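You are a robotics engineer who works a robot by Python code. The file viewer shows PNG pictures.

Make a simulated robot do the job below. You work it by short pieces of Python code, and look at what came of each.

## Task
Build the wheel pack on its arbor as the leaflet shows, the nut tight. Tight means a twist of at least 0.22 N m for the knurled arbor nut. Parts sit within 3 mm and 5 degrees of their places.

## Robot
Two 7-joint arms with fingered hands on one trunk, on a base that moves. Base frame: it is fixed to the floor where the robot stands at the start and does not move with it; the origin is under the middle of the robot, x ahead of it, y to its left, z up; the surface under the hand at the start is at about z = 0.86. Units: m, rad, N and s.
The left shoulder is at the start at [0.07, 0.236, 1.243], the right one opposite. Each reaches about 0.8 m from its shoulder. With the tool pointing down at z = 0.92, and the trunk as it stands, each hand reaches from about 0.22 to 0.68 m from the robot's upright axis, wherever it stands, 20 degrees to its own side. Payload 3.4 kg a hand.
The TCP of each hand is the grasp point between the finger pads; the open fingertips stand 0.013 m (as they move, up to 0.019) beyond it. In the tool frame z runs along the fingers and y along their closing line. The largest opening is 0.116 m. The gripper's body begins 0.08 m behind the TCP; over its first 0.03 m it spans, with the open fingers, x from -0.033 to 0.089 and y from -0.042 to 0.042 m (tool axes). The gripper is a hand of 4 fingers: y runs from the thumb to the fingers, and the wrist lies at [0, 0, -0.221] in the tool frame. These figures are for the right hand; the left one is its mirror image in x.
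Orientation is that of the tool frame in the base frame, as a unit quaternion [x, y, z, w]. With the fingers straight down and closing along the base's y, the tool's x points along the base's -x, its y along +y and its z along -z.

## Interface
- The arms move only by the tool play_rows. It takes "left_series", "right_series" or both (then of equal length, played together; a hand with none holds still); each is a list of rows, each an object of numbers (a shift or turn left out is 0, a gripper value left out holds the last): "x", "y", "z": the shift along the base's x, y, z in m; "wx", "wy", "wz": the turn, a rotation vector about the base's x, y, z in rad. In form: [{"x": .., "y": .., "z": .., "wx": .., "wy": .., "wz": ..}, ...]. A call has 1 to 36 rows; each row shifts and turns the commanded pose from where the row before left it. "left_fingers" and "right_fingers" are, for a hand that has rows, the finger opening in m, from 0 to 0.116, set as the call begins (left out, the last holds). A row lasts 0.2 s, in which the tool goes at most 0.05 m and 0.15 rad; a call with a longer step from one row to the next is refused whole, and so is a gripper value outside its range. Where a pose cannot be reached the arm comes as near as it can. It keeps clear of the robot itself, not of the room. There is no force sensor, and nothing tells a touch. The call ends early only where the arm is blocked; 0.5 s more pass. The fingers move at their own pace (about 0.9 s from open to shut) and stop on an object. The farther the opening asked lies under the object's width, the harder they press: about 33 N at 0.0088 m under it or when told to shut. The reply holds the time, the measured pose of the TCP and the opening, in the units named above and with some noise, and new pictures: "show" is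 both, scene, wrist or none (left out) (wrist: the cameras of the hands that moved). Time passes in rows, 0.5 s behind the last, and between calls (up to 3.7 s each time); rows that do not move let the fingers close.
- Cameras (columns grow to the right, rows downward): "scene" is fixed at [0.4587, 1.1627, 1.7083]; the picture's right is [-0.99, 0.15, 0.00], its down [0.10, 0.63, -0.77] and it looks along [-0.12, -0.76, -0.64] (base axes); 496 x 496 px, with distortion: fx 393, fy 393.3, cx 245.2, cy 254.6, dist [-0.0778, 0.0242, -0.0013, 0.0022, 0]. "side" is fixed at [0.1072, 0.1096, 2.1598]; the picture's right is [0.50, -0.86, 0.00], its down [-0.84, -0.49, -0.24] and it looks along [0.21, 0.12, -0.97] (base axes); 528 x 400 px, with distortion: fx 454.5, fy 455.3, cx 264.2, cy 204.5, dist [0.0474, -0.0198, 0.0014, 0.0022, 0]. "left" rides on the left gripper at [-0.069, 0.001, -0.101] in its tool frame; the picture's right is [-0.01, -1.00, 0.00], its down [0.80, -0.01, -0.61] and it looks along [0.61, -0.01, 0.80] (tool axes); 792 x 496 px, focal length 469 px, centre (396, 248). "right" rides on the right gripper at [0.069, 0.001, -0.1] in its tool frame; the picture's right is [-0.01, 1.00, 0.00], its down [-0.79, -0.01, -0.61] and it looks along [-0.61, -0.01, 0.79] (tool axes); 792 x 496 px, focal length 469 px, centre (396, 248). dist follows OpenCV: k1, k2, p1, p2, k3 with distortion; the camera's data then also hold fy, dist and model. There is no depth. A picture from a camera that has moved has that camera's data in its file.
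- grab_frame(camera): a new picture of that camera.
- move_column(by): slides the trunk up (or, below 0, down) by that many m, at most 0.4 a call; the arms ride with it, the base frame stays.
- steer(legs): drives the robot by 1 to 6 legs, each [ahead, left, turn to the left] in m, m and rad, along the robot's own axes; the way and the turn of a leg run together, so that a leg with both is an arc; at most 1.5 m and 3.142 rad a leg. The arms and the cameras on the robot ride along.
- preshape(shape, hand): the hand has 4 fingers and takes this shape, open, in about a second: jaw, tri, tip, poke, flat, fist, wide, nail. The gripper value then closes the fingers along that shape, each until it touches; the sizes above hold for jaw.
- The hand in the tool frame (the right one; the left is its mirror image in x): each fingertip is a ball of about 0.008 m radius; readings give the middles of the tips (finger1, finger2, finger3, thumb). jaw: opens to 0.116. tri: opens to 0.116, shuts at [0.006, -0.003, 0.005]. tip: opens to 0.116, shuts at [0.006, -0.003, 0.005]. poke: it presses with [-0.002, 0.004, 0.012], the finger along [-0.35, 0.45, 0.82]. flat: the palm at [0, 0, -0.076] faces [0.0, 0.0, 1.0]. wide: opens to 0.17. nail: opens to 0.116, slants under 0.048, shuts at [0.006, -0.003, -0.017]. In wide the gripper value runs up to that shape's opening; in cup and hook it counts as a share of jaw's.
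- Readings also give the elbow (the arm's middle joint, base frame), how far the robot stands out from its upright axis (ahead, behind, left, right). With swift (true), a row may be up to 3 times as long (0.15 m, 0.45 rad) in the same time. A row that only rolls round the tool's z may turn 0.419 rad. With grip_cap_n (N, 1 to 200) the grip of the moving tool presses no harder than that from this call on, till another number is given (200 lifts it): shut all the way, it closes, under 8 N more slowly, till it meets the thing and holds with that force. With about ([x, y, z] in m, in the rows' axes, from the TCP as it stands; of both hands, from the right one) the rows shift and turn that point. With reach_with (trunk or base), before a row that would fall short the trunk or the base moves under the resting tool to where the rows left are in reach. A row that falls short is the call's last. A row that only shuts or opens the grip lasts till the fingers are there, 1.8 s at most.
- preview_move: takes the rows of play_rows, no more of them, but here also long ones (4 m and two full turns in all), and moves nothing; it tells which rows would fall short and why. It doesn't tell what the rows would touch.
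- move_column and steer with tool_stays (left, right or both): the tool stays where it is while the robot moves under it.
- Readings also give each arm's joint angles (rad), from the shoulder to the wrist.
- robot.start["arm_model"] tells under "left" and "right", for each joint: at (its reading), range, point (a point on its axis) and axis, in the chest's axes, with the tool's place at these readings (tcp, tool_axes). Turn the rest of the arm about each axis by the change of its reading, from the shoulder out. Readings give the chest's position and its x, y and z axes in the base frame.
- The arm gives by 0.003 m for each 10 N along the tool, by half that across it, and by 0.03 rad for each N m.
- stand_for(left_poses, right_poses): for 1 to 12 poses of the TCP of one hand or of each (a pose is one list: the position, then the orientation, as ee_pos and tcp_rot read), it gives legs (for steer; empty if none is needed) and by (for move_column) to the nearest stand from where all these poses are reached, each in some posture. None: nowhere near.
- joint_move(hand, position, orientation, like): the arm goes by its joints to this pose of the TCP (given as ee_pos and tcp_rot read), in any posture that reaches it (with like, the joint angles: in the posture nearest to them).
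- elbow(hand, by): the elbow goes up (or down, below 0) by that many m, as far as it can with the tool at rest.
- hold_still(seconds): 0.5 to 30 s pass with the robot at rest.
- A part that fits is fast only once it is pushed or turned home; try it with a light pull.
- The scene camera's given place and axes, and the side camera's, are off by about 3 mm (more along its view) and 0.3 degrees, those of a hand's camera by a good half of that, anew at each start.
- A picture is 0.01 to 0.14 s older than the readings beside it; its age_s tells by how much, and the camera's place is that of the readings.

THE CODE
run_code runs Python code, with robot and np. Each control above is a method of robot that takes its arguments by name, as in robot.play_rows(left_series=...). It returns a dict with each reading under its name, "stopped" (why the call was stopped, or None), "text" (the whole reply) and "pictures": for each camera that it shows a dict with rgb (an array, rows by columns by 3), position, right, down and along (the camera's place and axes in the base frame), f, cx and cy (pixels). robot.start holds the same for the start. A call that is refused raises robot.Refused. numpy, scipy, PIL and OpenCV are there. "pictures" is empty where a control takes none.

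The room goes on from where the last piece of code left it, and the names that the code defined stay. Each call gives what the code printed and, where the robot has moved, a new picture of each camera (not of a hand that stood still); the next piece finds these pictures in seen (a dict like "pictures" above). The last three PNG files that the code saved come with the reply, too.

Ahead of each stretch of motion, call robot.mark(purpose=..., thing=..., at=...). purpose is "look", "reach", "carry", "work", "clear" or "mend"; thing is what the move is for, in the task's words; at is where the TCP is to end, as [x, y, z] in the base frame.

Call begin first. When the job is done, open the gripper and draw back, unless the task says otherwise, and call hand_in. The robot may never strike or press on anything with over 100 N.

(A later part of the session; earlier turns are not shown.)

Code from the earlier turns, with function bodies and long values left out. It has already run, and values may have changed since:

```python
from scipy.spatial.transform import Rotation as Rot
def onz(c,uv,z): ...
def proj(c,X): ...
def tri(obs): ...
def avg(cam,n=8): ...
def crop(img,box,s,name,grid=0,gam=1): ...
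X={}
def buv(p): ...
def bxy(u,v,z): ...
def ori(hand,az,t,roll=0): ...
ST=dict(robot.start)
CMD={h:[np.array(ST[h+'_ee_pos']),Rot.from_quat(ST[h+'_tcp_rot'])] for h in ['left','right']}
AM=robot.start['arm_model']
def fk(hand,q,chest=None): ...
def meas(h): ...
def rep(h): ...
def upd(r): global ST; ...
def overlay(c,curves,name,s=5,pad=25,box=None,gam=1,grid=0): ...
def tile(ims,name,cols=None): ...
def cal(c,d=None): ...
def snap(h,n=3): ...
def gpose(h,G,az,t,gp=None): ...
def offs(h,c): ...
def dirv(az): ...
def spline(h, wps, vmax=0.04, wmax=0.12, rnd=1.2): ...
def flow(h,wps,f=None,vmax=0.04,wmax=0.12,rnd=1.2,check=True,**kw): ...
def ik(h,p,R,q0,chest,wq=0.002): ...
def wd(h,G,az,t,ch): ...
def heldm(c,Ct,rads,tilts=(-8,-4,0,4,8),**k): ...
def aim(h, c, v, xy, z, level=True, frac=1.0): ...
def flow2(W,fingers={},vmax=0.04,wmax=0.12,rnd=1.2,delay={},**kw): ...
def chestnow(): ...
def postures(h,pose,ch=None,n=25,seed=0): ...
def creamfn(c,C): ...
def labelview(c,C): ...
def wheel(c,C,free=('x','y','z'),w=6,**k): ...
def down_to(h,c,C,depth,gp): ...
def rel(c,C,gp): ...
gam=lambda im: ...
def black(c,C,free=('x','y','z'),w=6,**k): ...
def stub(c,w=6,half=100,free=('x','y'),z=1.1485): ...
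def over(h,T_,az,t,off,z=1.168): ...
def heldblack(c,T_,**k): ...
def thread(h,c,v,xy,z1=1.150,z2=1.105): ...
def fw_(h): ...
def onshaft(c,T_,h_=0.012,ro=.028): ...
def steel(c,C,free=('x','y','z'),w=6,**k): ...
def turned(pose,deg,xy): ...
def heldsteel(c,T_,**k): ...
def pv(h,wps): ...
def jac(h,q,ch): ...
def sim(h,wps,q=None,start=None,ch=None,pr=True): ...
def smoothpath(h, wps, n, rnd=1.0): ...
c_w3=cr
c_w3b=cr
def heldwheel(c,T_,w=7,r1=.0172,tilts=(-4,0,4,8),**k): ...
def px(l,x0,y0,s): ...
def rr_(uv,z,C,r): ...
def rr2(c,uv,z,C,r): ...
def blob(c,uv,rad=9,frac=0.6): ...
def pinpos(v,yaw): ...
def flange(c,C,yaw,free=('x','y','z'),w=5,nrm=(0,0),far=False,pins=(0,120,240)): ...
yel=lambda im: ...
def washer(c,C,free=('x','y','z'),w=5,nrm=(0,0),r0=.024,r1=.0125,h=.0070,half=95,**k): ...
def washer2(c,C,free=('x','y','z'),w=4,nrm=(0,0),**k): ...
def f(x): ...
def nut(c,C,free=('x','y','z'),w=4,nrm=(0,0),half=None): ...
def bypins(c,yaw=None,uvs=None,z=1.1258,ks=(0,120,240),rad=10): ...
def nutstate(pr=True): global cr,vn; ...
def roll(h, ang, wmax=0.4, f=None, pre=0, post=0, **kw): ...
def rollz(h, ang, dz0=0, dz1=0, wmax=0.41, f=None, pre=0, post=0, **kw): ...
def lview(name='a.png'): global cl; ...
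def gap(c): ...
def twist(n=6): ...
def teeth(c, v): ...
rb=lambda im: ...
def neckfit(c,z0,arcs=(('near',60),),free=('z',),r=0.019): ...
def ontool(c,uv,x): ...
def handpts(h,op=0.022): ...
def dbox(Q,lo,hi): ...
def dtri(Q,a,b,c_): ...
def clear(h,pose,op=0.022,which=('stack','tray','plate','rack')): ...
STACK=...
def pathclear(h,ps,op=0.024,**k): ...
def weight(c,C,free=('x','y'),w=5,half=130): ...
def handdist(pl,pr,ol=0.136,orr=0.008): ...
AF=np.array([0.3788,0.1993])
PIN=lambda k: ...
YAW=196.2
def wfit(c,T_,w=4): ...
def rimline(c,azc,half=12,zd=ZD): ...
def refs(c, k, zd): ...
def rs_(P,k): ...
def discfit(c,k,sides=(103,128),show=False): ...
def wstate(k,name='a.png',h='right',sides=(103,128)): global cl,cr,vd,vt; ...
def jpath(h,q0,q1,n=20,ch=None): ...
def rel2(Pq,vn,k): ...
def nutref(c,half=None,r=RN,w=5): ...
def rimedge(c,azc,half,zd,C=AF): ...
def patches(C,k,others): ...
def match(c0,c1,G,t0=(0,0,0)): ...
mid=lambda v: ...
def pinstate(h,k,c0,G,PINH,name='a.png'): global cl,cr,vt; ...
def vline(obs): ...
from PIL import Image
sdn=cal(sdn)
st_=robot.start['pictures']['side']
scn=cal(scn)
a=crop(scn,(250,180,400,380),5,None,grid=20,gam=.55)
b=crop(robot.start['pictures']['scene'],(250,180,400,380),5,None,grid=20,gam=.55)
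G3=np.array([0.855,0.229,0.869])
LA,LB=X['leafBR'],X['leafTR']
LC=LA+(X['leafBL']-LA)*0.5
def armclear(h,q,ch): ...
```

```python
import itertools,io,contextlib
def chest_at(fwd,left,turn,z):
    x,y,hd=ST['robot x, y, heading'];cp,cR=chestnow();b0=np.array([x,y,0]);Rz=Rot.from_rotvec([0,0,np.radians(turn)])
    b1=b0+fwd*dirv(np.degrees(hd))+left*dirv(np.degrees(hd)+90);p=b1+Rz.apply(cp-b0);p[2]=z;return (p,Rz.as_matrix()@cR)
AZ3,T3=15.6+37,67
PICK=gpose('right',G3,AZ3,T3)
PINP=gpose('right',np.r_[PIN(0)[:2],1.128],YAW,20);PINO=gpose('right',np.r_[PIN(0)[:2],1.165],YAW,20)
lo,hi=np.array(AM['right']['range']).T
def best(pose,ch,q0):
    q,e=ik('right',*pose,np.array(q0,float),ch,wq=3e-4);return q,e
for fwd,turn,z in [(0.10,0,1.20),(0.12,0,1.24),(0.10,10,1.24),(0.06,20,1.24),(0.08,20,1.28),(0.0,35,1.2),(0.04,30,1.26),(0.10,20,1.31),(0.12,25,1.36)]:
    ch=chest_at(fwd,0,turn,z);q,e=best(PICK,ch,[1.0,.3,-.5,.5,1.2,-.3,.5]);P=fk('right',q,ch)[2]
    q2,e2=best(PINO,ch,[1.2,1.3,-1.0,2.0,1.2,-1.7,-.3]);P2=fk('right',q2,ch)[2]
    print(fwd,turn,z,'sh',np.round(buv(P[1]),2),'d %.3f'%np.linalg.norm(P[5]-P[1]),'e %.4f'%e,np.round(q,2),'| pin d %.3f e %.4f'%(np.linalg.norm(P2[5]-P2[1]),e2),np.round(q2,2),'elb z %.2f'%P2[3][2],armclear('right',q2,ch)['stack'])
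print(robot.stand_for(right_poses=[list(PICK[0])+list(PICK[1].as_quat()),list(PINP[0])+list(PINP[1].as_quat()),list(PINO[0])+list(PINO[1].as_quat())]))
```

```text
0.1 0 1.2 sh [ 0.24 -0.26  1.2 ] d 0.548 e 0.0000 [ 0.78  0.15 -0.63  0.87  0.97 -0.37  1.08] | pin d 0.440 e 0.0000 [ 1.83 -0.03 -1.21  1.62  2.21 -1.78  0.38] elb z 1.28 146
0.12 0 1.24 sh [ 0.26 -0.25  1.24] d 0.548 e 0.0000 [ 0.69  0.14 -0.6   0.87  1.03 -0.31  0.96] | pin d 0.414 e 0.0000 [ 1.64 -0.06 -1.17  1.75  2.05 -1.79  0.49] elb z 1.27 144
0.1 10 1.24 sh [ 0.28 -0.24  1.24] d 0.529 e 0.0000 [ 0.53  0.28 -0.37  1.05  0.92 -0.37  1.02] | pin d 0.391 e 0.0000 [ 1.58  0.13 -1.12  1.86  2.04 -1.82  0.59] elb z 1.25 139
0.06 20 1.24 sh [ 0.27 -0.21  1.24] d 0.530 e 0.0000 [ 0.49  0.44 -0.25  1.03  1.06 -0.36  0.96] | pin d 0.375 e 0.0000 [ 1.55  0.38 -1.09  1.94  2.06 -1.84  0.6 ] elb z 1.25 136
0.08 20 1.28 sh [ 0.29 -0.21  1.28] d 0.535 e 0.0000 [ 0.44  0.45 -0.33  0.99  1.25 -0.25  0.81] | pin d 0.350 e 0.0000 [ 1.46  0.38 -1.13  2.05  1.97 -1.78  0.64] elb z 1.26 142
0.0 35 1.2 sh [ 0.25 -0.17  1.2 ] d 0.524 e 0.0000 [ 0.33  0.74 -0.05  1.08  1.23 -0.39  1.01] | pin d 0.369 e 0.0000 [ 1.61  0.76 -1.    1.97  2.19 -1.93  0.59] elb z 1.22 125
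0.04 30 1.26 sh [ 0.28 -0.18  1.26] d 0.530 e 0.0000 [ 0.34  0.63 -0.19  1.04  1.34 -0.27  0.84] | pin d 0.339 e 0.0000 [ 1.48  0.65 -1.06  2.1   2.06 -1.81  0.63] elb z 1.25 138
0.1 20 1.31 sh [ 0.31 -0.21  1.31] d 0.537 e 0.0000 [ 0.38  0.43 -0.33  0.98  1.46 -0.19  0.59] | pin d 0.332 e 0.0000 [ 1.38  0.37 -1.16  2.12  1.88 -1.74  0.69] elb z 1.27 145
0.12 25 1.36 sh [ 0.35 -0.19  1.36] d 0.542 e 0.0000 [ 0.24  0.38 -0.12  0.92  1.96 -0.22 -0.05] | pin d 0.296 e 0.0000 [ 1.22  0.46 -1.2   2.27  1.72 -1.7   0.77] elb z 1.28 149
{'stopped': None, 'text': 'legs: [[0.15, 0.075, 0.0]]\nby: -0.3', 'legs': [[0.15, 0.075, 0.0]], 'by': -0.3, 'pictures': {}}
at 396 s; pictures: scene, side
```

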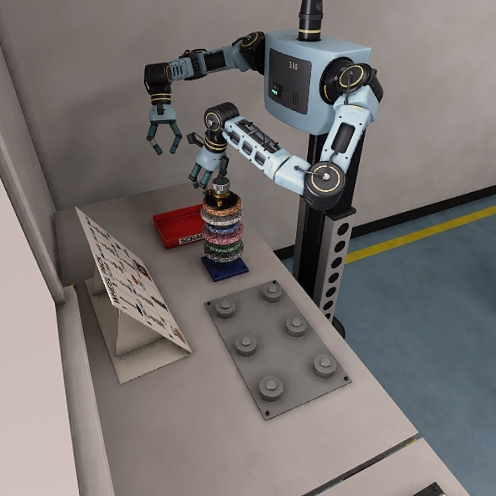

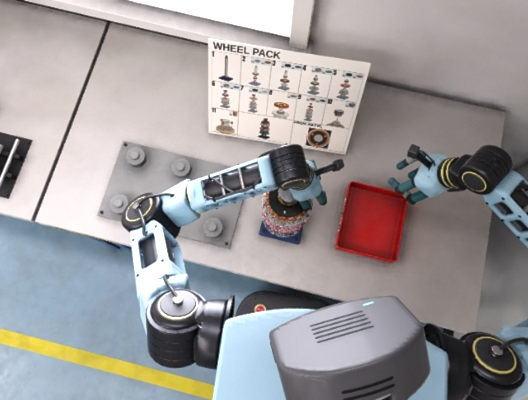

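```python
FWD,TURN,ZT3=0.07,20,1.25
CH3=chest_at(FWD,0,TURN,ZT3);CH0=chestnow()
def ride(pose,c_from,c_to):
    M=Rot.from_matrix(c_to[1]@c_from[1].T);return (c_to[0]+M.apply(pose[0]-c_from[0]),M*pose[1])
PRE=gpose('right',bxy(0.735,-0.15,0.945),AZ3,T3);PRE0=ride(PRE,CH3,CH0);print(PRE0[0],buv(PRE0[0]))
pL,RL=CMD['left']
WL=[(pL+[0,0,0.078],RL),(np.array([0.36,0.27,1.225]),RL),(np.array([0.26,0.42,1.225]),ori('left',-30,20))]
sim('left',WL);psL=spline('left',WL,0.035,0.12,1.0);pathclear('left',psL,0.024,which=('stack','side'))
print([clear('left',p,0.024,which=('side',))['nut'] for p in psL[:8]])
print('after ride',buv(ride(WL[-1],CH0,CH3)[0]))
q,_=sim('right',[PRE0]);print(armclear('right',q,CH0))
q3,st3=sim('right',[(PICK[0]-0.03*dirv(AZ3)+[0,0,0.02],PICK[1]),PICK],q=q,start=PRE,ch=CH3);print(armclear('right',q3,CH3))
GS=bxy(0.665,-0.16,0.869)
q4,st4=sim('right',[(PICK[0]-0.03*dirv(AZ3)+[0,0,0.02],PICK[1]),gpose('right',GS+[0,0,.02],AZ3+20,T3),gpose('right',GS,AZ3+20,T3),gpose('right',GS,AZ3+20,20),gpose('right',GS+[0,0,.06],AZ3+20,20),gpose('right',bxy(.48,-.08,1.15),150,20),gpose('right',bxy(.37,.02,1.2),YAW,20),PINO,PINP],q=q3,start=st3,ch=CH3)
print(clear('right',gpose('right',GS,AZ3+20,T3),which=('tray','leaf')),clear('right',gpose('right',GS,AZ3+20,20),which=('tray','leaf')))
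pv('left',WL);pv('right',[PRE0])
```

```text
[ 0.6673 -0.1923  1.128 ] [ 0.591  -0.3647  1.128 ]
[0.421 0.16  1.219] [ 0.94  0.48 -0.88  2.08  1.16 -1.8   1.69] err 0.0002 elbow [0.19 0.4  1.28]
[0.36  0.27  1.225] [ 0.75  0.92 -0.6   2.26  1.39 -1.74  1.48] err 0.0003 elbow [0.08 0.46 1.3 ]
[0.26  0.42  1.225] [ 0.51  2.04 -0.63  2.28  2.04 -0.96  0.98] err 0.0003 elbow [-0.1   0.44  1.52]
least clearance mm (row): {'stack': (11.0, 0), 'nut': (11.0, 0)} of 13
[np.float64(11.0), np.float64(11.8), np.float64(23.5), np.float64(27.9), np.float64(29.6), np.float64(43.0), np.float64(52.6), np.float64(74.0)]
after ride [0.2842 0.4309 1.0614]
[ 0.667 -0.192  1.128] [ 2.01  1.79 -2.54  2.05 -0.12 -0.18  2.99] err 0.0209 elbow [ 0.29 -0.48  1.37]
{'leaf': 511, 'stack': 421, 'tray': 325, 'table': 317}
[0.838 0.207 0.908] [ 0.62  0.89 -0.97  1.3   0.08 -0.15  2.62] err 0.0005 elbow [ 0.55 -0.19  1.1 ]
[0.857 0.231 0.888] [ 0.72  0.75 -1.04  1.06  0.09 -0.06  2.6 ] err 0.0005 elbow [ 0.56 -0.15  1.1 ]
{'leaf': 33, 'stack': 243, 'tray': 91, 'table': 53}
[0.838 0.207 0.908] [ 0.62  0.89 -0.97  1.3   0.08 -0.15  2.62] err 0.0004 elbow [ 0.55 -0.19  1.1 ]
[0.684 0.027 0.908] [-0.92  1.2   0.25  1.86 -0.02  0.32  2.52] err 0.0002 elbow [ 0.46 -0.36  1.17]
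[0.684 0.027 0.888] [-0.79  1.17  0.11  1.8  -0.02  0.34  2.49] err 0.0003 elbow [ 0.46 -0.35  1.16]
[0.688 0.04  0.88 ] [-0.89  2.53 -0.15  1.89  0.6   0.11  2.99] err 0.0006 elbow [ 0.58 -0.12  1.37]
[0.688 0.04  0.94 ] [-0.65  2.55 -0.27  2.01  0.59  0.15  2.99] err 0.015 elbow [ 0.55 -0.14  1.41]
[0.47  0.06  1.161] [ 0.16  2.55 -0.02  2.32 -0.21  1.08  2.99] err 0.025 elbow [ 0.43 -0.25  1.48]
[0.335 0.114 1.211] [-0.27  2.55  0.9   2.2  -0.22  1.3   2.99] err 0.0156 elbow [ 0.48 -0.17  1.47]
[0.326 0.184 1.176] [-0.57  2.55  1.    2.12 -0.38  1.17  2.99] err 0.0543 elbow [ 0.52 -0.13  1.44]
[0.326 0.184 1.139] [-0.66  2.55  0.98  2.16 -0.46  1.1   2.99] err 0.0557 elbow [ 0.54 -0.12  1.43]
{'tray': np.float64(3.7), 'leaf': np.float64(90.5)} {'tray': np.float64(37.4), 'leaf': np.float64(70.7)}
left every row is in reach
right every row is in reach
at 396 s; pictures: scene, side
```

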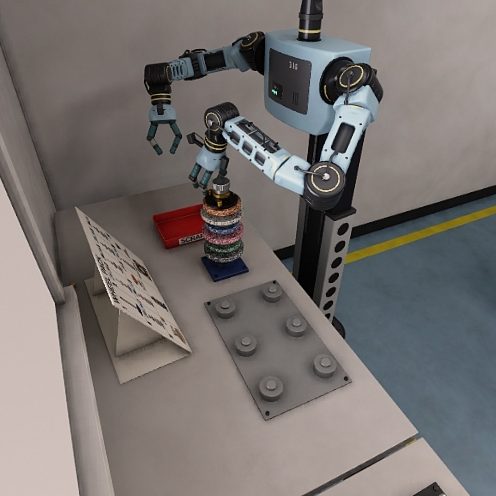

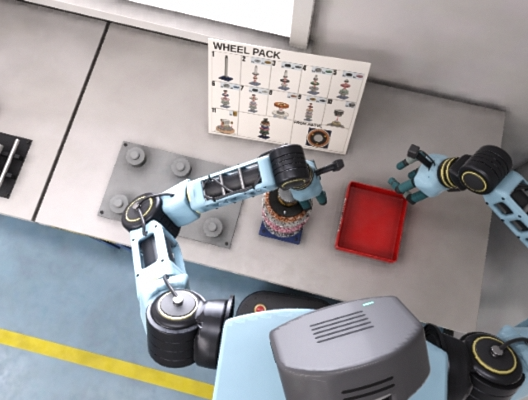

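```python
FWD,TURN,ZT3=0.07,20,1.195
CH3=chest_at(FWD,0,TURN,ZT3)
AZ3,T3=15.6+40,67;PICK=gpose('right',G3,AZ3,T3)
PRE=gpose('right',bxy(0.74,-0.15,0.955),AZ3,50);PRE0=ride(PRE,CH3,CH0);print(PRE0[0],buv(PRE0[0]))
WL=[(pL+[0,0,0.078],RL),(np.array([0.35,0.35,1.22]),RL)]
sim('left',WL);print('after ride',buv(ride(WL[-1],CH0,CH3)[0]))
q,_=sim('right',[PRE0]);print(armclear('right',q,CH0))
for qq,el in postures('right',PRE0,n=30):
    if qq[5]<0 and qq[1]<1.57 and qq[4]>0:print('   ',np.round(qq,2),np.round(el,2))
q3,st3=sim('right',[(PICK[0]-0.03*dirv(AZ3)+[0,0,0.02],PICK[1]),PICK],q=q,start=PRE,ch=CH3);print(armclear('right',q3,CH3))
for qq,el in postures('right',PICK,ch=CH3,n=30):
    if qq[5]<0 and qq[1]<1.57 and qq[4]>0:print('   ',np.round(qq,2),np.round(el,2))
GS=bxy(0.72,-0.14,0.869)
q4,st4=sim('right',[(PICK[0]-0.03*dirv(AZ3)+[0,0,0.02],PICK[1]),gpose('right',GS+[0,0,.02],AZ3+15,T3),gpose('right',GS,AZ3+15,T3),gpose('right',GS,AZ3+15,20),gpose('right',GS+[0,0,.02],AZ3+15,20)],q=q3,start=st3,ch=CH3)
print(clear('right',gpose('right',GS,AZ3+15,T3),which=('tray','leaf')),clear('right',gpose('right',GS,AZ3+15,20),which=('tray','leaf')))
```

```text
[ 0.6767 -0.1893  1.1914] [ 0.6009 -0.3643  1.1914]
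[0.421 0.16  1.219] [ 0.94  0.48 -0.88  2.08  1.16 -1.8   1.69] err 0.0002 elbow [0.19 0.4  1.28]
[0.35 0.35 1.22] [ 0.63  1.13 -0.46  2.15  1.5  -1.64  1.21] err 0.0002 elbow [0.03 0.48 1.33]
after ride [0.3793 0.3681 1.0014]
[ 0.677 -0.189  1.191] [ 0.67  1.71 -0.99  2.06  1.17 -0.4   2.  ] err 0.0003 elbow [ 0.32 -0.47  1.43]
{'leaf': 516, 'stack': 439, 'tray': 407, 'table': 412}
    [-0.01  0.48  0.44  2.06  0.84 -1.37  1.26] [ 0.28 -0.34  1.18]
    [-0.36  1.08  0.37  2.06  1.1  -0.88  1.63] [ 0.29 -0.45  1.29]
    [-0.52  1.23  0.43  2.06  1.14 -0.74  1.72] [ 0.29 -0.47  1.33]
    [-1.04  1.41  0.83  2.06  1.18 -0.56  1.85] [ 0.3  -0.48  1.38]
    [-1.1   1.42  0.88  2.06  1.18 -0.55  1.86] [ 0.31 -0.48  1.39]
[0.84  0.207 0.908] [ 0.69  1.   -0.97  1.43  0.63 -0.2   2.14] err 0.0004 elbow [ 0.56 -0.21  1.08]
[0.857 0.231 0.888] [ 0.82  0.89 -1.12  1.23  0.71 -0.12  2.07] err 0.0007 elbow [ 0.57 -0.17  1.07]
{'leaf': 42, 'stack': 236, 'tray': 85, 'table': 53}
    [ 0.44  0.22  0.18  1.23  0.82 -0.7   0.8 ] [ 0.47 -0.08  0.96]
    [ 0.43  0.3   0.07  1.23  0.87 -0.64  0.88] [ 0.48 -0.1   0.97]
    [ 0.43  0.45 -0.13  1.23  0.95 -0.53  1.03] [ 0.5  -0.13  0.98]
    [ 0.51  0.66 -0.47  1.23  1.03 -0.36  1.29] [ 0.53 -0.16  1.01]
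    [ 0.82  0.89 -1.11  1.23  0.72 -0.13  2.06] [ 0.57 -0.17  1.07]
    [ 0.88  0.9  -1.2   1.23  0.54 -0.11  2.29] [ 0.57 -0.17  1.08]
[0.84  0.207 0.908] [ 0.69  1.   -0.97  1.43  0.63 -0.2   2.13] err 0.0004 elbow [ 0.56 -0.21  1.08]
[0.732 0.061 0.908] [ 0.1   1.64 -0.82  1.86  0.91  0.33  1.98] err 0.0003 elbow [ 0.53 -0.32  1.19]
[0.732 0.061 0.888] [ 0.09  1.58 -0.82  1.81  0.86  0.34  1.98] err 0.0001 elbow [ 0.53 -0.32  1.18]
[0.736 0.074 0.88 ] [-0.79  2.52 -0.16  1.82  0.64  0.18  2.98] err 0.0329 elbow [ 0.57 -0.13  1.33]
[0.736 0.074 0.9  ] [-0.72  2.52 -0.19  1.86  0.63  0.19  2.98] err 0.0386 elbow [ 0.56 -0.14  1.34]
{'tray': np.float64(43.1), 'leaf': np.float64(75.4)} {'tray': np.float64(92.2), 'leaf': np.float64(44.4)}
at 396 s; pictures: none, as the robot has not moved
```

```python
robot.mark(purpose='clear',thing='second weight on its pin',at=[0.35,0.35,1.22])
r=flow2({'left':WL,'right':[PRE0]},fingers={'right':0.021},vmax=0.035,wmax=0.1,rnd=1.0)
print(r['chest position'],r['stands out'])
```

```text
left pos [0.35   0.349  1.2195] err mm [ 0.  -1.  -0.5] rot err deg [ 0.21  0.05 -0.17] grip 0.0236 q [ 0.72  1.18 -0.57  2.16  1.53 -1.59  1.23] elbow [0.0207, 0.4843, 1.3385]
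right pos [ 0.675  -0.1897  1.1916] err mm [-1.7 -0.4  0.2] rot err deg [0.02 0.05 0.13] grip 0.0197 q [ 0.64  1.72 -0.97  2.06  1.2  -0.38  1.97] elbow [0.3132, -0.4686, 1.4397]
[0.0545, -0.0247, 1.4136] [0.548, 0.263, 0.558, 0.573]
at 399 s; pictures: scene, right, left, side
```

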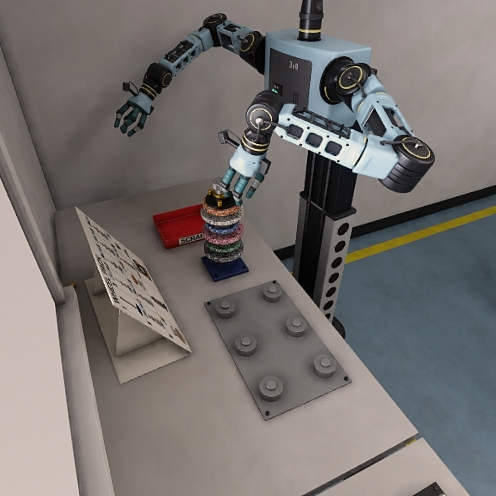

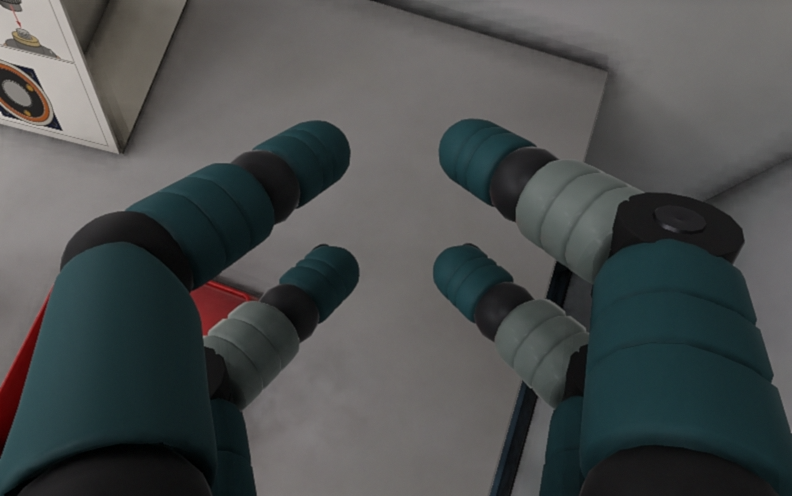

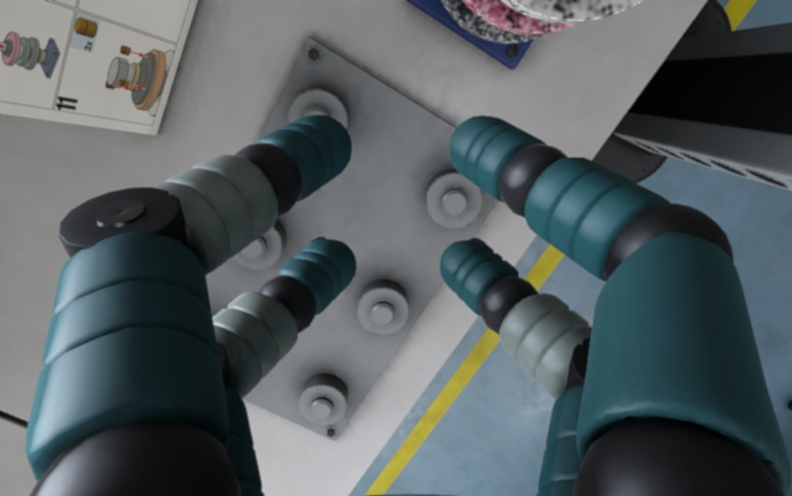

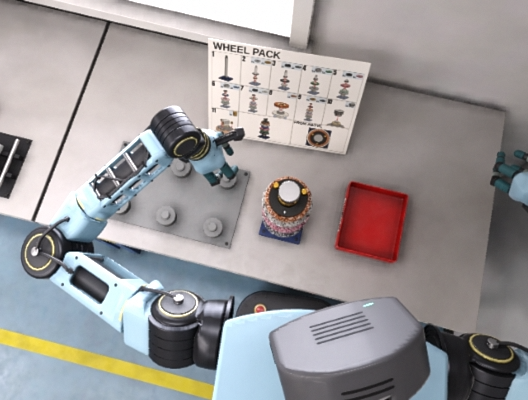

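```python
robot.mark(purpose='reach',thing='last weight behind the leaflet',at=[float(PRE[0][0]),float(PRE[0][1]),1.19])
r=upd(robot.steer(legs=[[FWD,0.0,np.radians(TURN)]]));print(r['stopped'],r['robot x, y, heading'],r['chest position'],r['t'])
for h in ('left','right'):CMD[h]=list(meas(h));print(h,CMD[h][0],buv(CMD[h][0]))
dz=np.array([0,0,ZT3-r['chest position'][2]])
for h in ('left','right'):print(h,clear(h,(CMD[h][0]+dz,CMD[h][1]),0.024,which=('stack','tray','rack','leaf')))
```

```text
None [0.1148, 0.0073, 0.733] [0.114, 0.0114, 1.4146] 401.6
left [0.2635 0.4643 1.2217] [0.3787 0.3763 1.2217]
right [0.7549 0.0678 1.1911] [ 0.7453 -0.1377  1.1911]
left {'stack': np.float64(181.8), 'tray': np.float64(422.9), 'rack': np.float64(115.0), 'leaf': np.float64(334.7)}
right {'stack': np.float64(270.2), 'tray': np.float64(126.2), 'rack': np.float64(379.2), 'leaf': np.float64(68.9)}
at 402 s; pictures: scene, right, left, side
```

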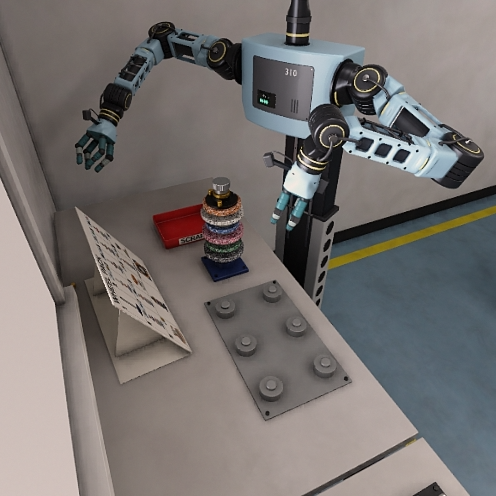

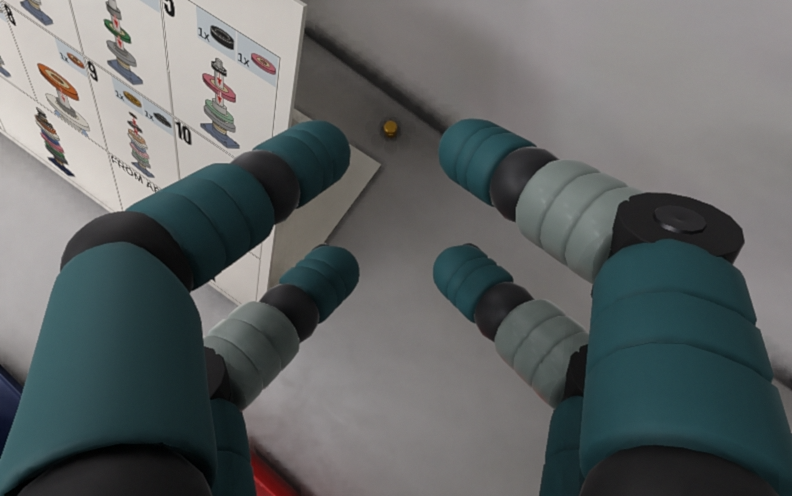

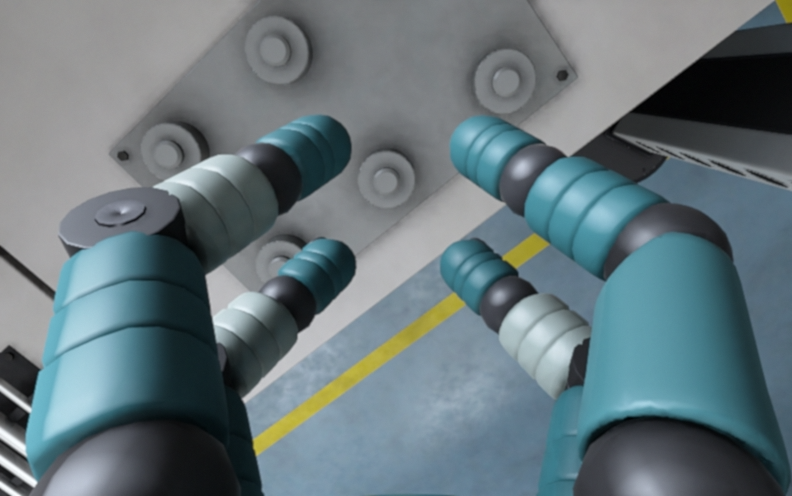

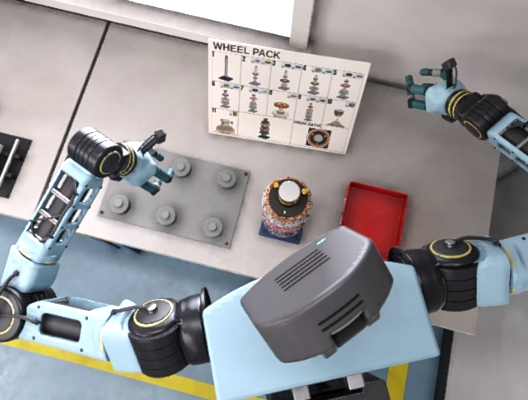

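```python
c_a=snap('right',5)
robot.mark(purpose='reach',thing='last weight behind the leaflet',at=[0.755,0.068,0.972])
r=upd(robot.move_column(by=float(dz[2])));print(r['stopped'],r['chest position'],r['t'])
for h in ('left','right'):CMD[h]=list(meas(h));rep(h)
c_b=snap('right',5)
print(proj(c_a,X['w3']),proj(c_b,X['w3']))
tile([crop(c,np.r_[np.maximum(proj(c,G3)-[110,80],0),np.maximum(proj(c,G3)-[110,80],0)+[220,170]],4,None,grid=20,gam=.6) for c in (c_a,c_b)],'a.png')
```

```text
None [0.1125, 0.0115, 1.193] 405.1
left pos [0.2644 0.4643 1.0004] err mm [0. 0. 0.] rot err deg [0. 0. 0.] grip 0.0236 q [ 0.73  1.19 -0.58  2.16  1.54 -1.59  1.23] elbow [-0.0908, 0.4822, 1.1234]
right pos [0.7538 0.0681 0.9724] err mm [0. 0. 0.] rot err deg [0. 0. 0.] grip 0.0197 q [ 0.63  1.72 -0.95  2.06  1.21 -0.38  1.97] elbow [0.5069, -0.3169, 1.2168]
[391.1734 128.8379] [384.5089 -60.7202]
at 405 s; pictures: scene, right, left, side, a.png
```

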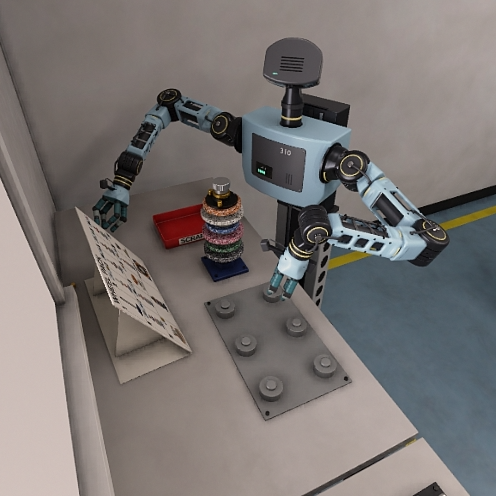

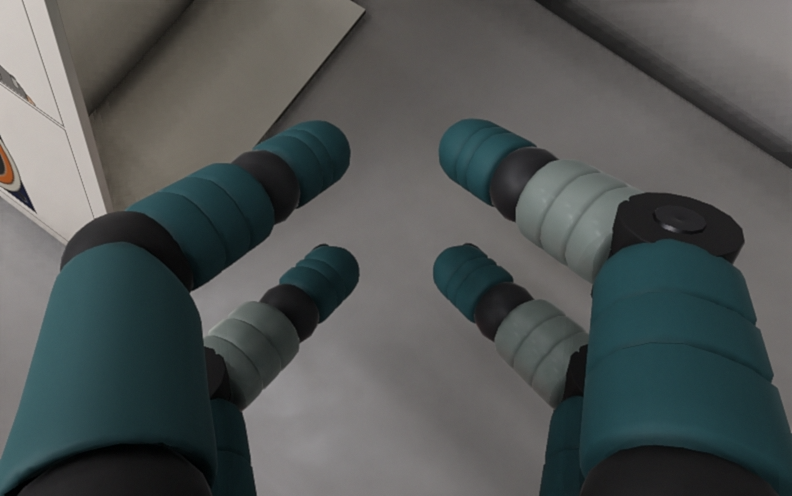

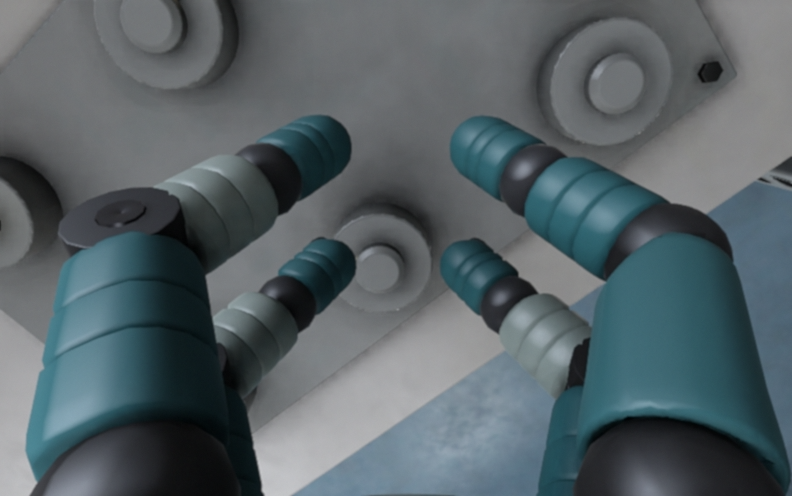

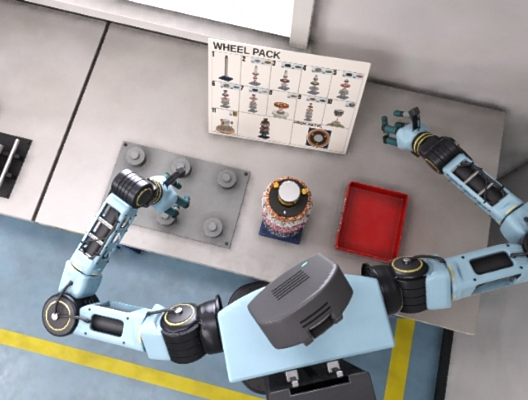

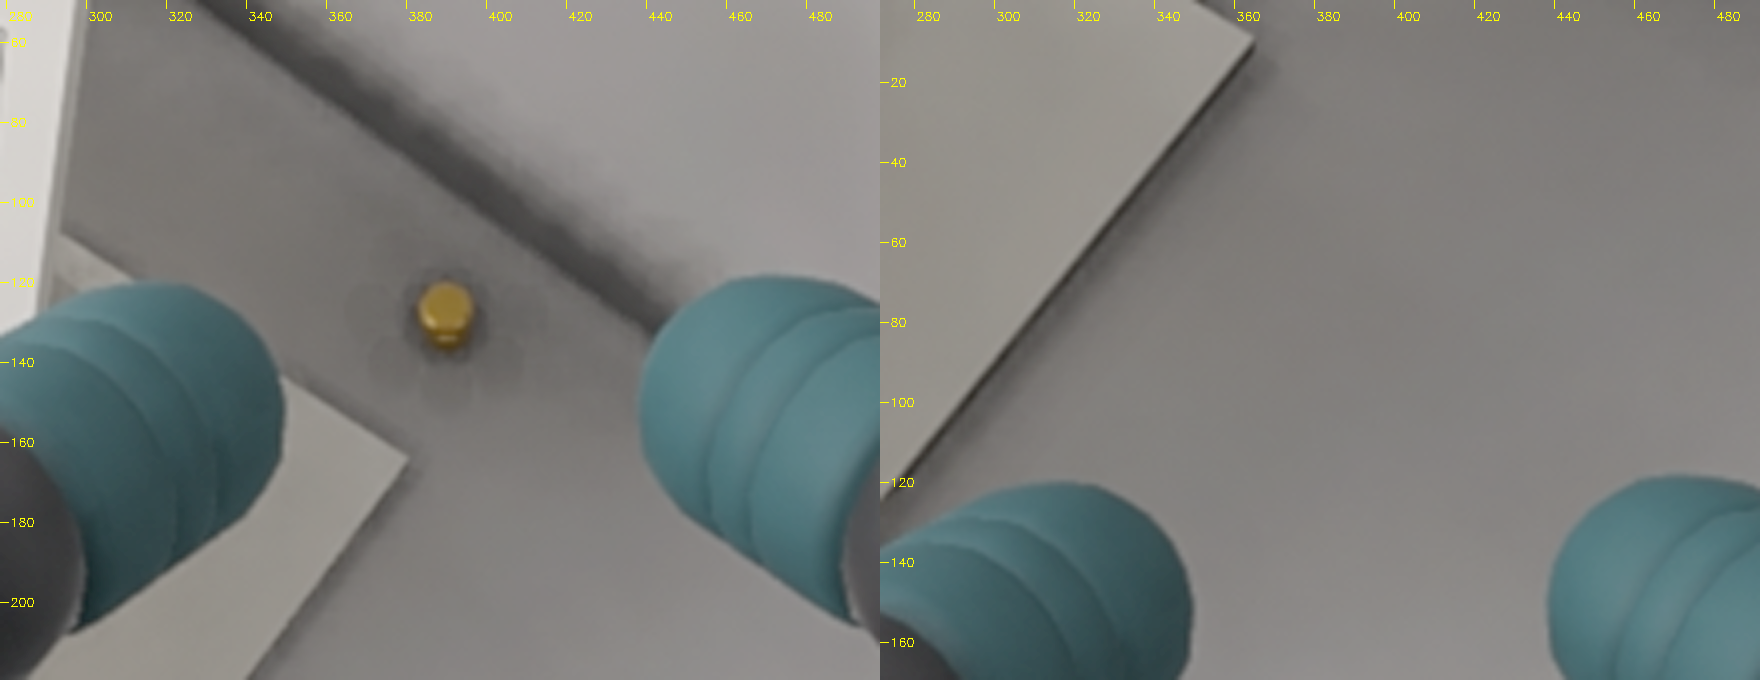

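```python
W3t=onz(c_a,(389.5,126.0),0.874);print(W3t,buv(W3t),tri([(c_a,(389.5,126.0)),(c_w3,(58.5,112.5))]))
fc,_=tri([(c_a,(380,164)),(c_b,(364.5,9.5))]);print('foot corner',buv(fc),_)
print('edge',buv(onz(c_a,(380,87),.86)),buv(onz(c_a,(420,117),.86)),buv(onz(c_b,(640,68),.86)))
G3=np.r_[W3t[:2],0.869];PICK=gpose('right',G3,AZ3,T3);HOV=(PICK[0]-0.02*dirv(AZ3)+[0,0,0.025],PICK[1])
ch=chestnow();q0=np.array(ST['right_joint angles'])
for like in ([0.3,0.45,0.0,1.4,0.9,-0.65,1.0],[0.35,0.6,-0.2,1.4,1.0,-0.55,1.2]):
    qh,e=ik('right',*HOV,np.array(like),ch,wq=3e-4);print(np.round(qh,2),e,armclear('right',qh,ch),fk('right',qh,ch)[2][3])
    jp=jpath('right',q0,qh);print(np.round([buv(p) for p,R in jp[::3]],3));pathclear('right',jp,0.021,which=('tray','leaf','wall'))
    print({k:min(armclear('right',q0+(qh-q0)*s,ch)[k] for s in np.linspace(0,1,8)) for k in ('leaf','tray','stack')})
    GS=bxy(0.73,-0.13,0.869)
    q4,st4=sim('right',[PICK,HOV,gpose('right',GS+[0,0,.02],AZ3,T3),gpose('right',GS,AZ3,T3),gpose('right',GS,AZ3+20,20),gpose('right',GS+[0,0,.02],AZ3+20,20)],q=qh,start=HOV,ch=ch)
    ch2=(ch[0]+[0,0,.15],ch[1])
    q5,_=sim('right',[gpose('right',bxy(.52,-.08,1.15),130,20),gpose('right',bxy(.37,.0,1.2),185,20),PINO,PINP],q=q4,start=(st4[0]+[0,0,.15],st4[1]),ch=ch2)
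```

```text
[0.8559 0.231  0.874 ] [ 0.8865 -0.0077  0.874 ] (array([0.8563, 0.2317, 0.8724]), [array([-0.1,  0. ]), array([ 0.1, -0.1])])
foot corner [ 0.8543 -0.0214  0.8571] [array([-0.,  0.]), array([ 0., -0.])]
edge [0.92   0.0337 0.86  ] [ 0.9199 -0.0208  0.86  ] [ 0.9192 -0.1623  0.86  ]
[ 0.36  0.43  0.    1.38  0.89 -0.67  1.05] 7.369228149371433e-08 {'leaf': 54, 'stack': 210, 'tray': 4, 'table': 45} [ 0.4832 -0.1263  0.9697]
[[ 0.742 -0.14   0.973]
 [ 0.775 -0.089  0.993]
 [ 0.805 -0.051  1.012]
 [ 0.832 -0.029  1.023]
 [ 0.856 -0.02   1.018]
 [ 0.873 -0.019  0.99 ]
 [ 0.876 -0.02   0.936]]
least clearance mm (row): {'tray': (124.7, 0), 'leaf': (-11.7, 8), 'wall': (12.1, 17)} of 20
{'leaf': 54, 'tray': 4, 'stack': 210}
[0.858 0.233 0.888] [ 0.44  0.39 -0.04  1.21  0.95 -0.59  0.93] err 0.0002 elbow [ 0.49 -0.11  0.98]
[0.846 0.217 0.913] [ 0.36  0.43  0.    1.38  0.89 -0.66  1.05] err 0.0001 elbow [ 0.48 -0.13  0.97]
[0.74  0.073 0.908] [-0.37  0.5   0.37  1.99  1.09 -0.66  1.04] err 0.0002 elbow [ 0.37 -0.26  0.96]
[0.74  0.073 0.888] [-0.37  0.5   0.34  1.94  1.12 -0.62  0.97] err 0.0001 elbow [ 0.37 -0.26  0.96]
[0.742 0.087 0.88 ] [ 0.35  0.85 -0.18  1.64  1.03 -1.5   1.18] err 0.0002 elbow [ 0.52 -0.21  1.03]
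[0.742 0.087 0.9  ] [ 0.38  0.86 -0.17  1.67  1.05 -1.55  1.2 ] err 0.0001 elbow [ 0.53 -0.21  1.03]
[0.512 0.075 1.161] [ 0.31  0.99 -0.06  2.35  1.58 -1.88  0.96] err 0.0002 elbow [ 0.53 -0.24  1.21]
[0.34  0.098 1.211] [ 0.99  0.58 -0.73  2.43  1.88 -2.    0.88] err 0.0002 elbow [ 0.57 -0.08  1.23]
[0.326 0.184 1.176] [ 1.04  0.33 -0.96  2.1   1.64 -1.99  0.59] err 0.0002 elbow [ 0.54 -0.01  1.22]
[0.326 0.184 1.139] [ 0.97  0.37 -1.02  2.12  1.55 -1.94  0.52] err 0.0002 elbow [ 0.54 -0.02  1.21]
[ 0.38  0.59 -0.2   1.38  0.96 -0.54  1.21] 7.186228456280442e-08 {'leaf': 54, 'stack': 223, 'tray': 33, 'table': 65} [ 0.5044 -0.155   0.9895]
[[ 0.742 -0.14   0.973]
 [ 0.774 -0.1    0.985]
 [ 0.802 -0.067  0.995]
 [ 0.827 -0.045  0.999]
 [ 0.849 -0.031  0.992]
 [ 0.866 -0.024  0.97 ]
 [ 0.874 -0.02   0.931]]
least clearance mm (row): {'tray': (124.7, 0), 'leaf': (-0.2, 8), 'wall': (15.0, 18)} of 20
{'leaf': 54, 'tray': 33, 'stack': 223}
[0.858 0.233 0.888] [ 0.46  0.54 -0.25  1.21  1.04 -0.47  1.08] err 0.0003 elbow [ 0.51 -0.13  0.99]
[0.846 0.217 0.913] [ 0.38  0.6  -0.2   1.38  0.96 -0.54  1.21] err 0.0001 elbow [ 0.5  -0.16  0.99]
[0.74  0.073 0.908] [-0.49  0.79  0.28  1.99  1.08 -0.42  1.28] err 0.0003 elbow [ 0.41 -0.31  1.01]
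[0.74  0.073 0.888] [-0.48  0.79  0.22  1.94  1.11 -0.36  1.23] err 0.0001 elbow [ 0.41 -0.31  1.01]
[0.742 0.087 0.88 ] [ 0.41  0.99 -0.36  1.64  1.16 -1.38  1.24] err 0.0002 elbow [ 0.54 -0.23  1.06]
[0.742 0.087 0.9  ] [ 0.44  1.01 -0.35  1.67  1.18 -1.43  1.26] err 0.0001 elbow [ 0.54 -0.23  1.06]
[0.512 0.075 1.161] [ 0.37  1.21 -0.18  2.35  1.69 -1.68  0.95] err 0.0002 elbow [ 0.54 -0.27  1.26]
[0.34  0.098 1.211] [ 0.99  0.58 -0.73  2.43  1.88 -1.99  0.88] err 0.0002 elbow [ 0.57 -0.08  1.23]
[0.326 0.184 1.176] [ 1.04  0.33 -0.96  2.1   1.64 -1.99  0.59] err 0.0002 elbow [ 0.54 -0.01  1.22]
[0.326 0.184 1.139] [ 0.97  0.37 -1.02  2.12  1.55 -1.94  0.52] err 0.0002 elbow [ 0.54 -0.02  1.21]
at 405 s; pictures: none, as the robot has not moved
```

```python
robot.mark(purpose='reach',thing='last weight behind the leaflet',at=[float(x) for x in HOV[0]])
r=upd(robot.elbow(hand='right',by=-0.16));print(r['stopped'],r['t']);rep('right')
ch=chestnow()
WA=[gpose('right',G3-0.075*dirv(AZ3)+[0,0,0.05],AZ3,T3-4),HOV]
qh,_=sim('right',WA);print(armclear('right',qh,ch));ps=spline('right',WA,0.03,0.1,1.0);pathclear('right',ps,0.021,which=('tray','leaf','wall'))
```

```text
None 407.5
right pos [0.754 0.068 0.971] err mm [ 0.2 -0.1 -1.4] rot err deg [0. 0. 0.] grip 0.0197 q [ 2.34  1.79 -2.52  2.06  1.19 -0.61  1.78] elbow [0.4906, -0.3267, 1.1492]
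[0.816 0.173 0.938] [ 1.39  1.25 -1.84  1.66  0.17 -0.19  2.96] err 0.0013 elbow [ 0.57 -0.23  1.17]
[0.846 0.217 0.913] [ 1.06  1.04 -1.47  1.37  0.   -0.12  2.99] err 0.001 elbow [ 0.58 -0.19  1.12]
{'leaf': 54, 'stack': 233, 'tray': 111, 'table': 78}
least clearance mm (row): {'tray': (131.4, 0), 'leaf': (26.6, 3), 'wall': (15.0, 7)} of 8
at 407 s; pictures: scene, side
```

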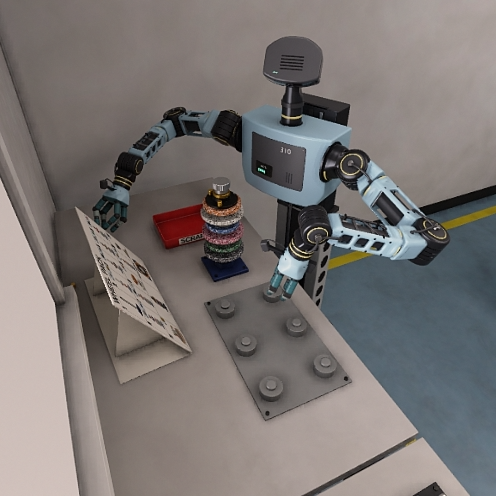

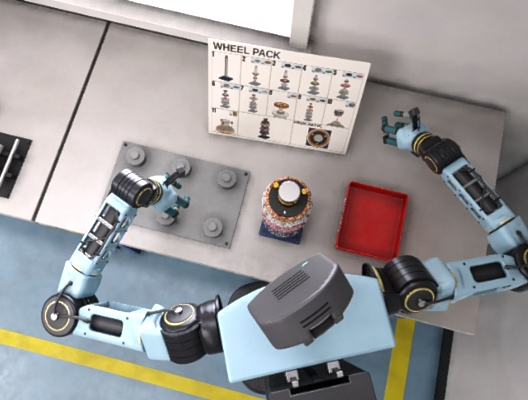

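```python
q0=np.array(ST['right_joint angles']);ch=chestnow()
for nm,G,t in [('a',G3-0.075*dirv(AZ3)+[0,0,0.05],63),('b',bxy(0.79,-0.12,0.94),60),('c',bxy(0.82,-0.09,0.92),65),('h',G3-0.02*dirv(AZ3)+[0,0,0.025],67)]:
    P=gpose('right',G,AZ3,t)
    for like in ([0.3,0.65,-0.2,1.6,1.0,-0.55,1.2],[0.4,0.85,-0.45,1.6,1.0,-0.45,1.4]):
        qh,e=ik('right',*P,np.array(like),ch,wq=3e-4);jp=jpath('right',q0,qh,30);U=np.array([buv(p) for p,R in jp])
        print(nm,np.round(qh,2),'elb z %.2f'%fk('right',qh,ch)[2][3][2],'u',U[:,0].min().round(2),U[:,0].max().round(2),'v',U[:,1].min().round(2),U[:,1].max().round(2),'z',U[:,2].min().round(2),U[:,2].max().round(2),end=' ')
        pathclear('right',jp,0.021,which=('tray','leaf','wall'))
P=gpose('right',bxy(0.80,-0.10,0.94),AZ3,50);sim('right',[P]);
```

```text
a [ 0.19  0.71 -0.08  1.66  0.89 -0.69  1.4 ] elb z 1.00 u 0.74 0.83 v -0.15 0.05 z 0.94 1.05 least clearance mm (row): {'tray': (124.5, 0), 'leaf': (-12.1, 19), 'wall': (55.3, 29)} of 30
a [ 0.26  0.93 -0.31  1.66  0.92 -0.53  1.61] elb z 1.04 u 0.74 0.83 v -0.15 0.0 z 0.94 1.02 least clearance mm (row): {'tray': (124.5, 0), 'leaf': (-12.7, 25), 'wall': (55.3, 29)} of 30
b [-0.08  0.81  0.2   1.86  1.02 -0.8   1.37] elb z 1.01 u 0.74 0.79 v -0.15 0.03 z 0.96 1.04 least clearance mm (row): {'tray': (124.5, 0), 'leaf': (-12.2, 23), 'wall': (93.1, 29)} of 30
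b [-0.13  1.05  0.08  1.86  1.08 -0.61  1.53] elb z 1.06 u 0.74 0.79 v -0.15 -0.02 z 0.96 1.01 least clearance mm (row): {'tray': (124.5, 0), 'leaf': (-8.9, 23), 'wall': (93.1, 29)} of 30
c [ 0.05  0.77  0.02  1.71  1.02 -0.62  1.31] elb z 1.00 u 0.74 0.82 v -0.15 0.04 z 0.94 1.04 least clearance mm (row): {'tray': (122.2, 29), 'leaf': (-12.5, 20), 'wall': (65.3, 29)} of 30
c [ 0.1   1.04 -0.22  1.71  1.04 -0.41  1.56] elb z 1.05 u 0.74 0.82 v -0.15 -0.02 z 0.94 1.01 least clearance mm (row): {'tray': (122.2, 29), 'leaf': (-13.1, 24), 'wall': (65.3, 29)} of 30
h [ 0.38  0.6  -0.21  1.37  0.96 -0.53  1.22] elb z 0.99 u 0.74 0.87 v -0.15 0.06 z 0.91 1.07 least clearance mm (row): {'tray': (124.5, 0), 'leaf': (-37.2, 23), 'wall': (14.7, 28)} of 30
h [ 0.45  0.76 -0.45  1.37  0.99 -0.4   1.41] elb z 1.02 u 0.74 0.87 v -0.16 0.03 z 0.91 1.04 least clearance mm (row): {'tray': (124.5, 0), 'leaf': (-15.9, 22), 'wall': (15.0, 29)} of 30
[0.802 0.126 0.958] [ 2.15  1.29 -2.55  1.78  1.21 -0.3   2.09] err 0.0007 elbow [ 0.56 -0.25  1.22]
at 407 s; pictures: none, as the robot has not moved
```

```python
for d,t in [(0.06,50),(0.06,58),(0.05,67),(0.03,55)]:
    P=gpose('right',G3-d*dirv(AZ3)+[0,0,0.04],AZ3,t);q,_=sim('right',[P]);print(clear('right',P,.021,which=('leaf','wall')),armclear('right',q,ch));pv('right',[P])
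    # self motion downward
    qq=q.copy();out=[]
    for i in range(400):
        t_,M,J=jac('right',qq,ch);n_=np.linalg.svd(J)[2][-1];z0=fk('right',qq,ch)[2][3][2]
        if fk('right',qq+1e-3*n_,ch)[2][3][2]>z0:n_=-n_
        qq=qq+0.02*n_
        if i%30==0:out.append((np.round(qq,2),round(z0,3)))
        if z0<1.01 or (qq>hi).any() or (qq<lo).any():break
    print('   ends',np.round(qq,2),round(z0,3),i)
```

```text
[0.827 0.188 0.927] [ 1.9   0.98 -2.45  1.52  1.11 -0.17  2.37] err 0.0006 elbow [ 0.59 -0.17  1.23]
{'leaf': np.float64(27.7), 'wall': np.float64(38.4)} {'leaf': 66, 'stack': 233, 'tray': 159, 'table': 147}
right every row is in reach
   ends [ 0.42  0.66 -0.17  1.52  0.82 -0.98  1.43] 1.009 159
[0.825 0.186 0.928] [ 1.62  1.13 -2.1   1.57  0.47 -0.18  2.78] err 0.0006 elbow [ 0.59 -0.2   1.19]
{'leaf': np.float64(32.2), 'wall': np.float64(41.6)} {'leaf': 78, 'stack': 233, 'tray': 130, 'table': 123}
right every row is in reach
   ends [ 0.32  0.73 -0.18  1.57  0.88 -0.76  1.44] 1.008 148
[0.829 0.192 0.928] [ 1.04  1.17 -1.45  1.54  0.02 -0.16  2.98] err 0.0014 elbow [ 0.57 -0.22  1.13]
{'leaf': np.float64(35.9), 'wall': np.float64(38.0)} {'leaf': 79, 'stack': 233, 'tray': 104, 'table': 93}
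right every row is in reach
   ends [ 0.27  0.76 -0.24  1.54  0.95 -0.5   1.4 ] 1.009 123
[0.843 0.212 0.927] [ 1.73  0.96 -2.27  1.41  0.83 -0.13  2.58] err 0.0004 elbow [ 0.6  -0.16  1.21]
{'leaf': np.float64(30.8), 'wall': np.float64(17.4)} {'leaf': 50, 'stack': 233, 'tray': 157, 'table': 132}
right every row is in reach
   ends [ 0.48  0.63 -0.22  1.41  0.83 -0.85  1.38] 1.01 150
at 407 s; pictures: scene, side
```

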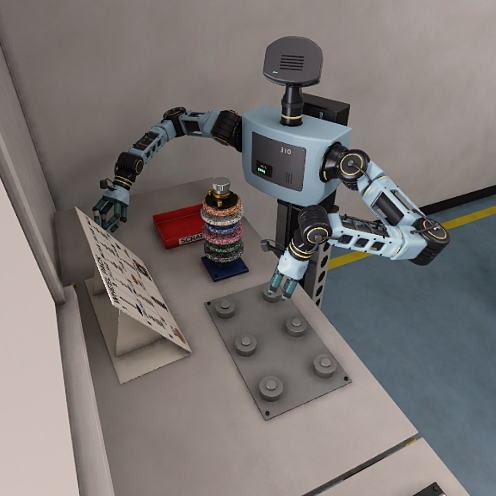

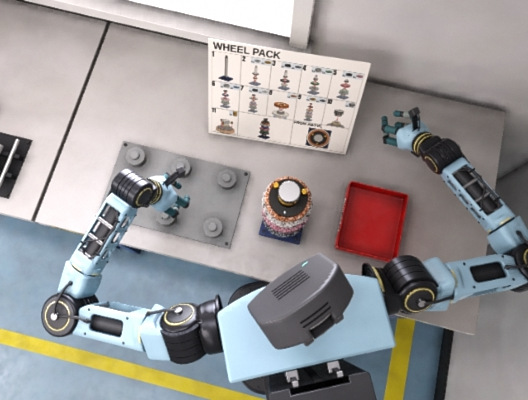

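```python
P=gpose('right',G3-0.045*dirv(AZ3)+[0,0,0.04],AZ3,62)
robot.mark(purpose='reach',thing='last weight behind the leaflet',at=[float(x) for x in P[0]])
flow('right',[P],vmax=0.03,wmax=0.08)
ez=ST['right_elbow'][2]
if ST['right_joint angles'][1]<1.4:
    r=upd(robot.elbow(hand='right',by=float(1.015-ez)));print(r['stopped'],r['t']);rep('right')
cr=snap('right',5);offs('right',cr);v=weight(cr,W3t);print(v['C'],buv(v['C']),v['res'])
overlay(cr,v['curves'](cr),'a.png',5,pad=90,gam=.6,grid=20)
```

```text
right pos [0.8322 0.1976 0.928 ] err mm [-0.8  0.  -0.1] rot err deg [-0.36  0.15  0.17] grip 0.0197 q [ 1.3   1.16 -1.72  1.53  0.46 -0.18  2.66] elbow [0.5772, -0.2046, 1.154]
None 411.4
right pos [0.8321 0.1973 0.928 ] err mm [-0.9 -0.3 -0.1] rot err deg [-0.27  0.19  0.22] grip 0.0197 q [ 0.35  0.77 -0.27  1.53  0.92 -0.62  1.45] elbow [0.5178, -0.1901, 1.0134]
right true-cmd mm [-2.6 -1.2 -0.6] deg [-0.31  0.22  0.37]
[0.8549 0.2295 0.874 ] tilt deg [0. 0.] {} res 0.02 60
[0.8549 0.2295 0.874 ] [ 0.8851 -0.0088  0.874 ] 0.02237658208730002
at 411 s; pictures: scene, right, side, a.png
```

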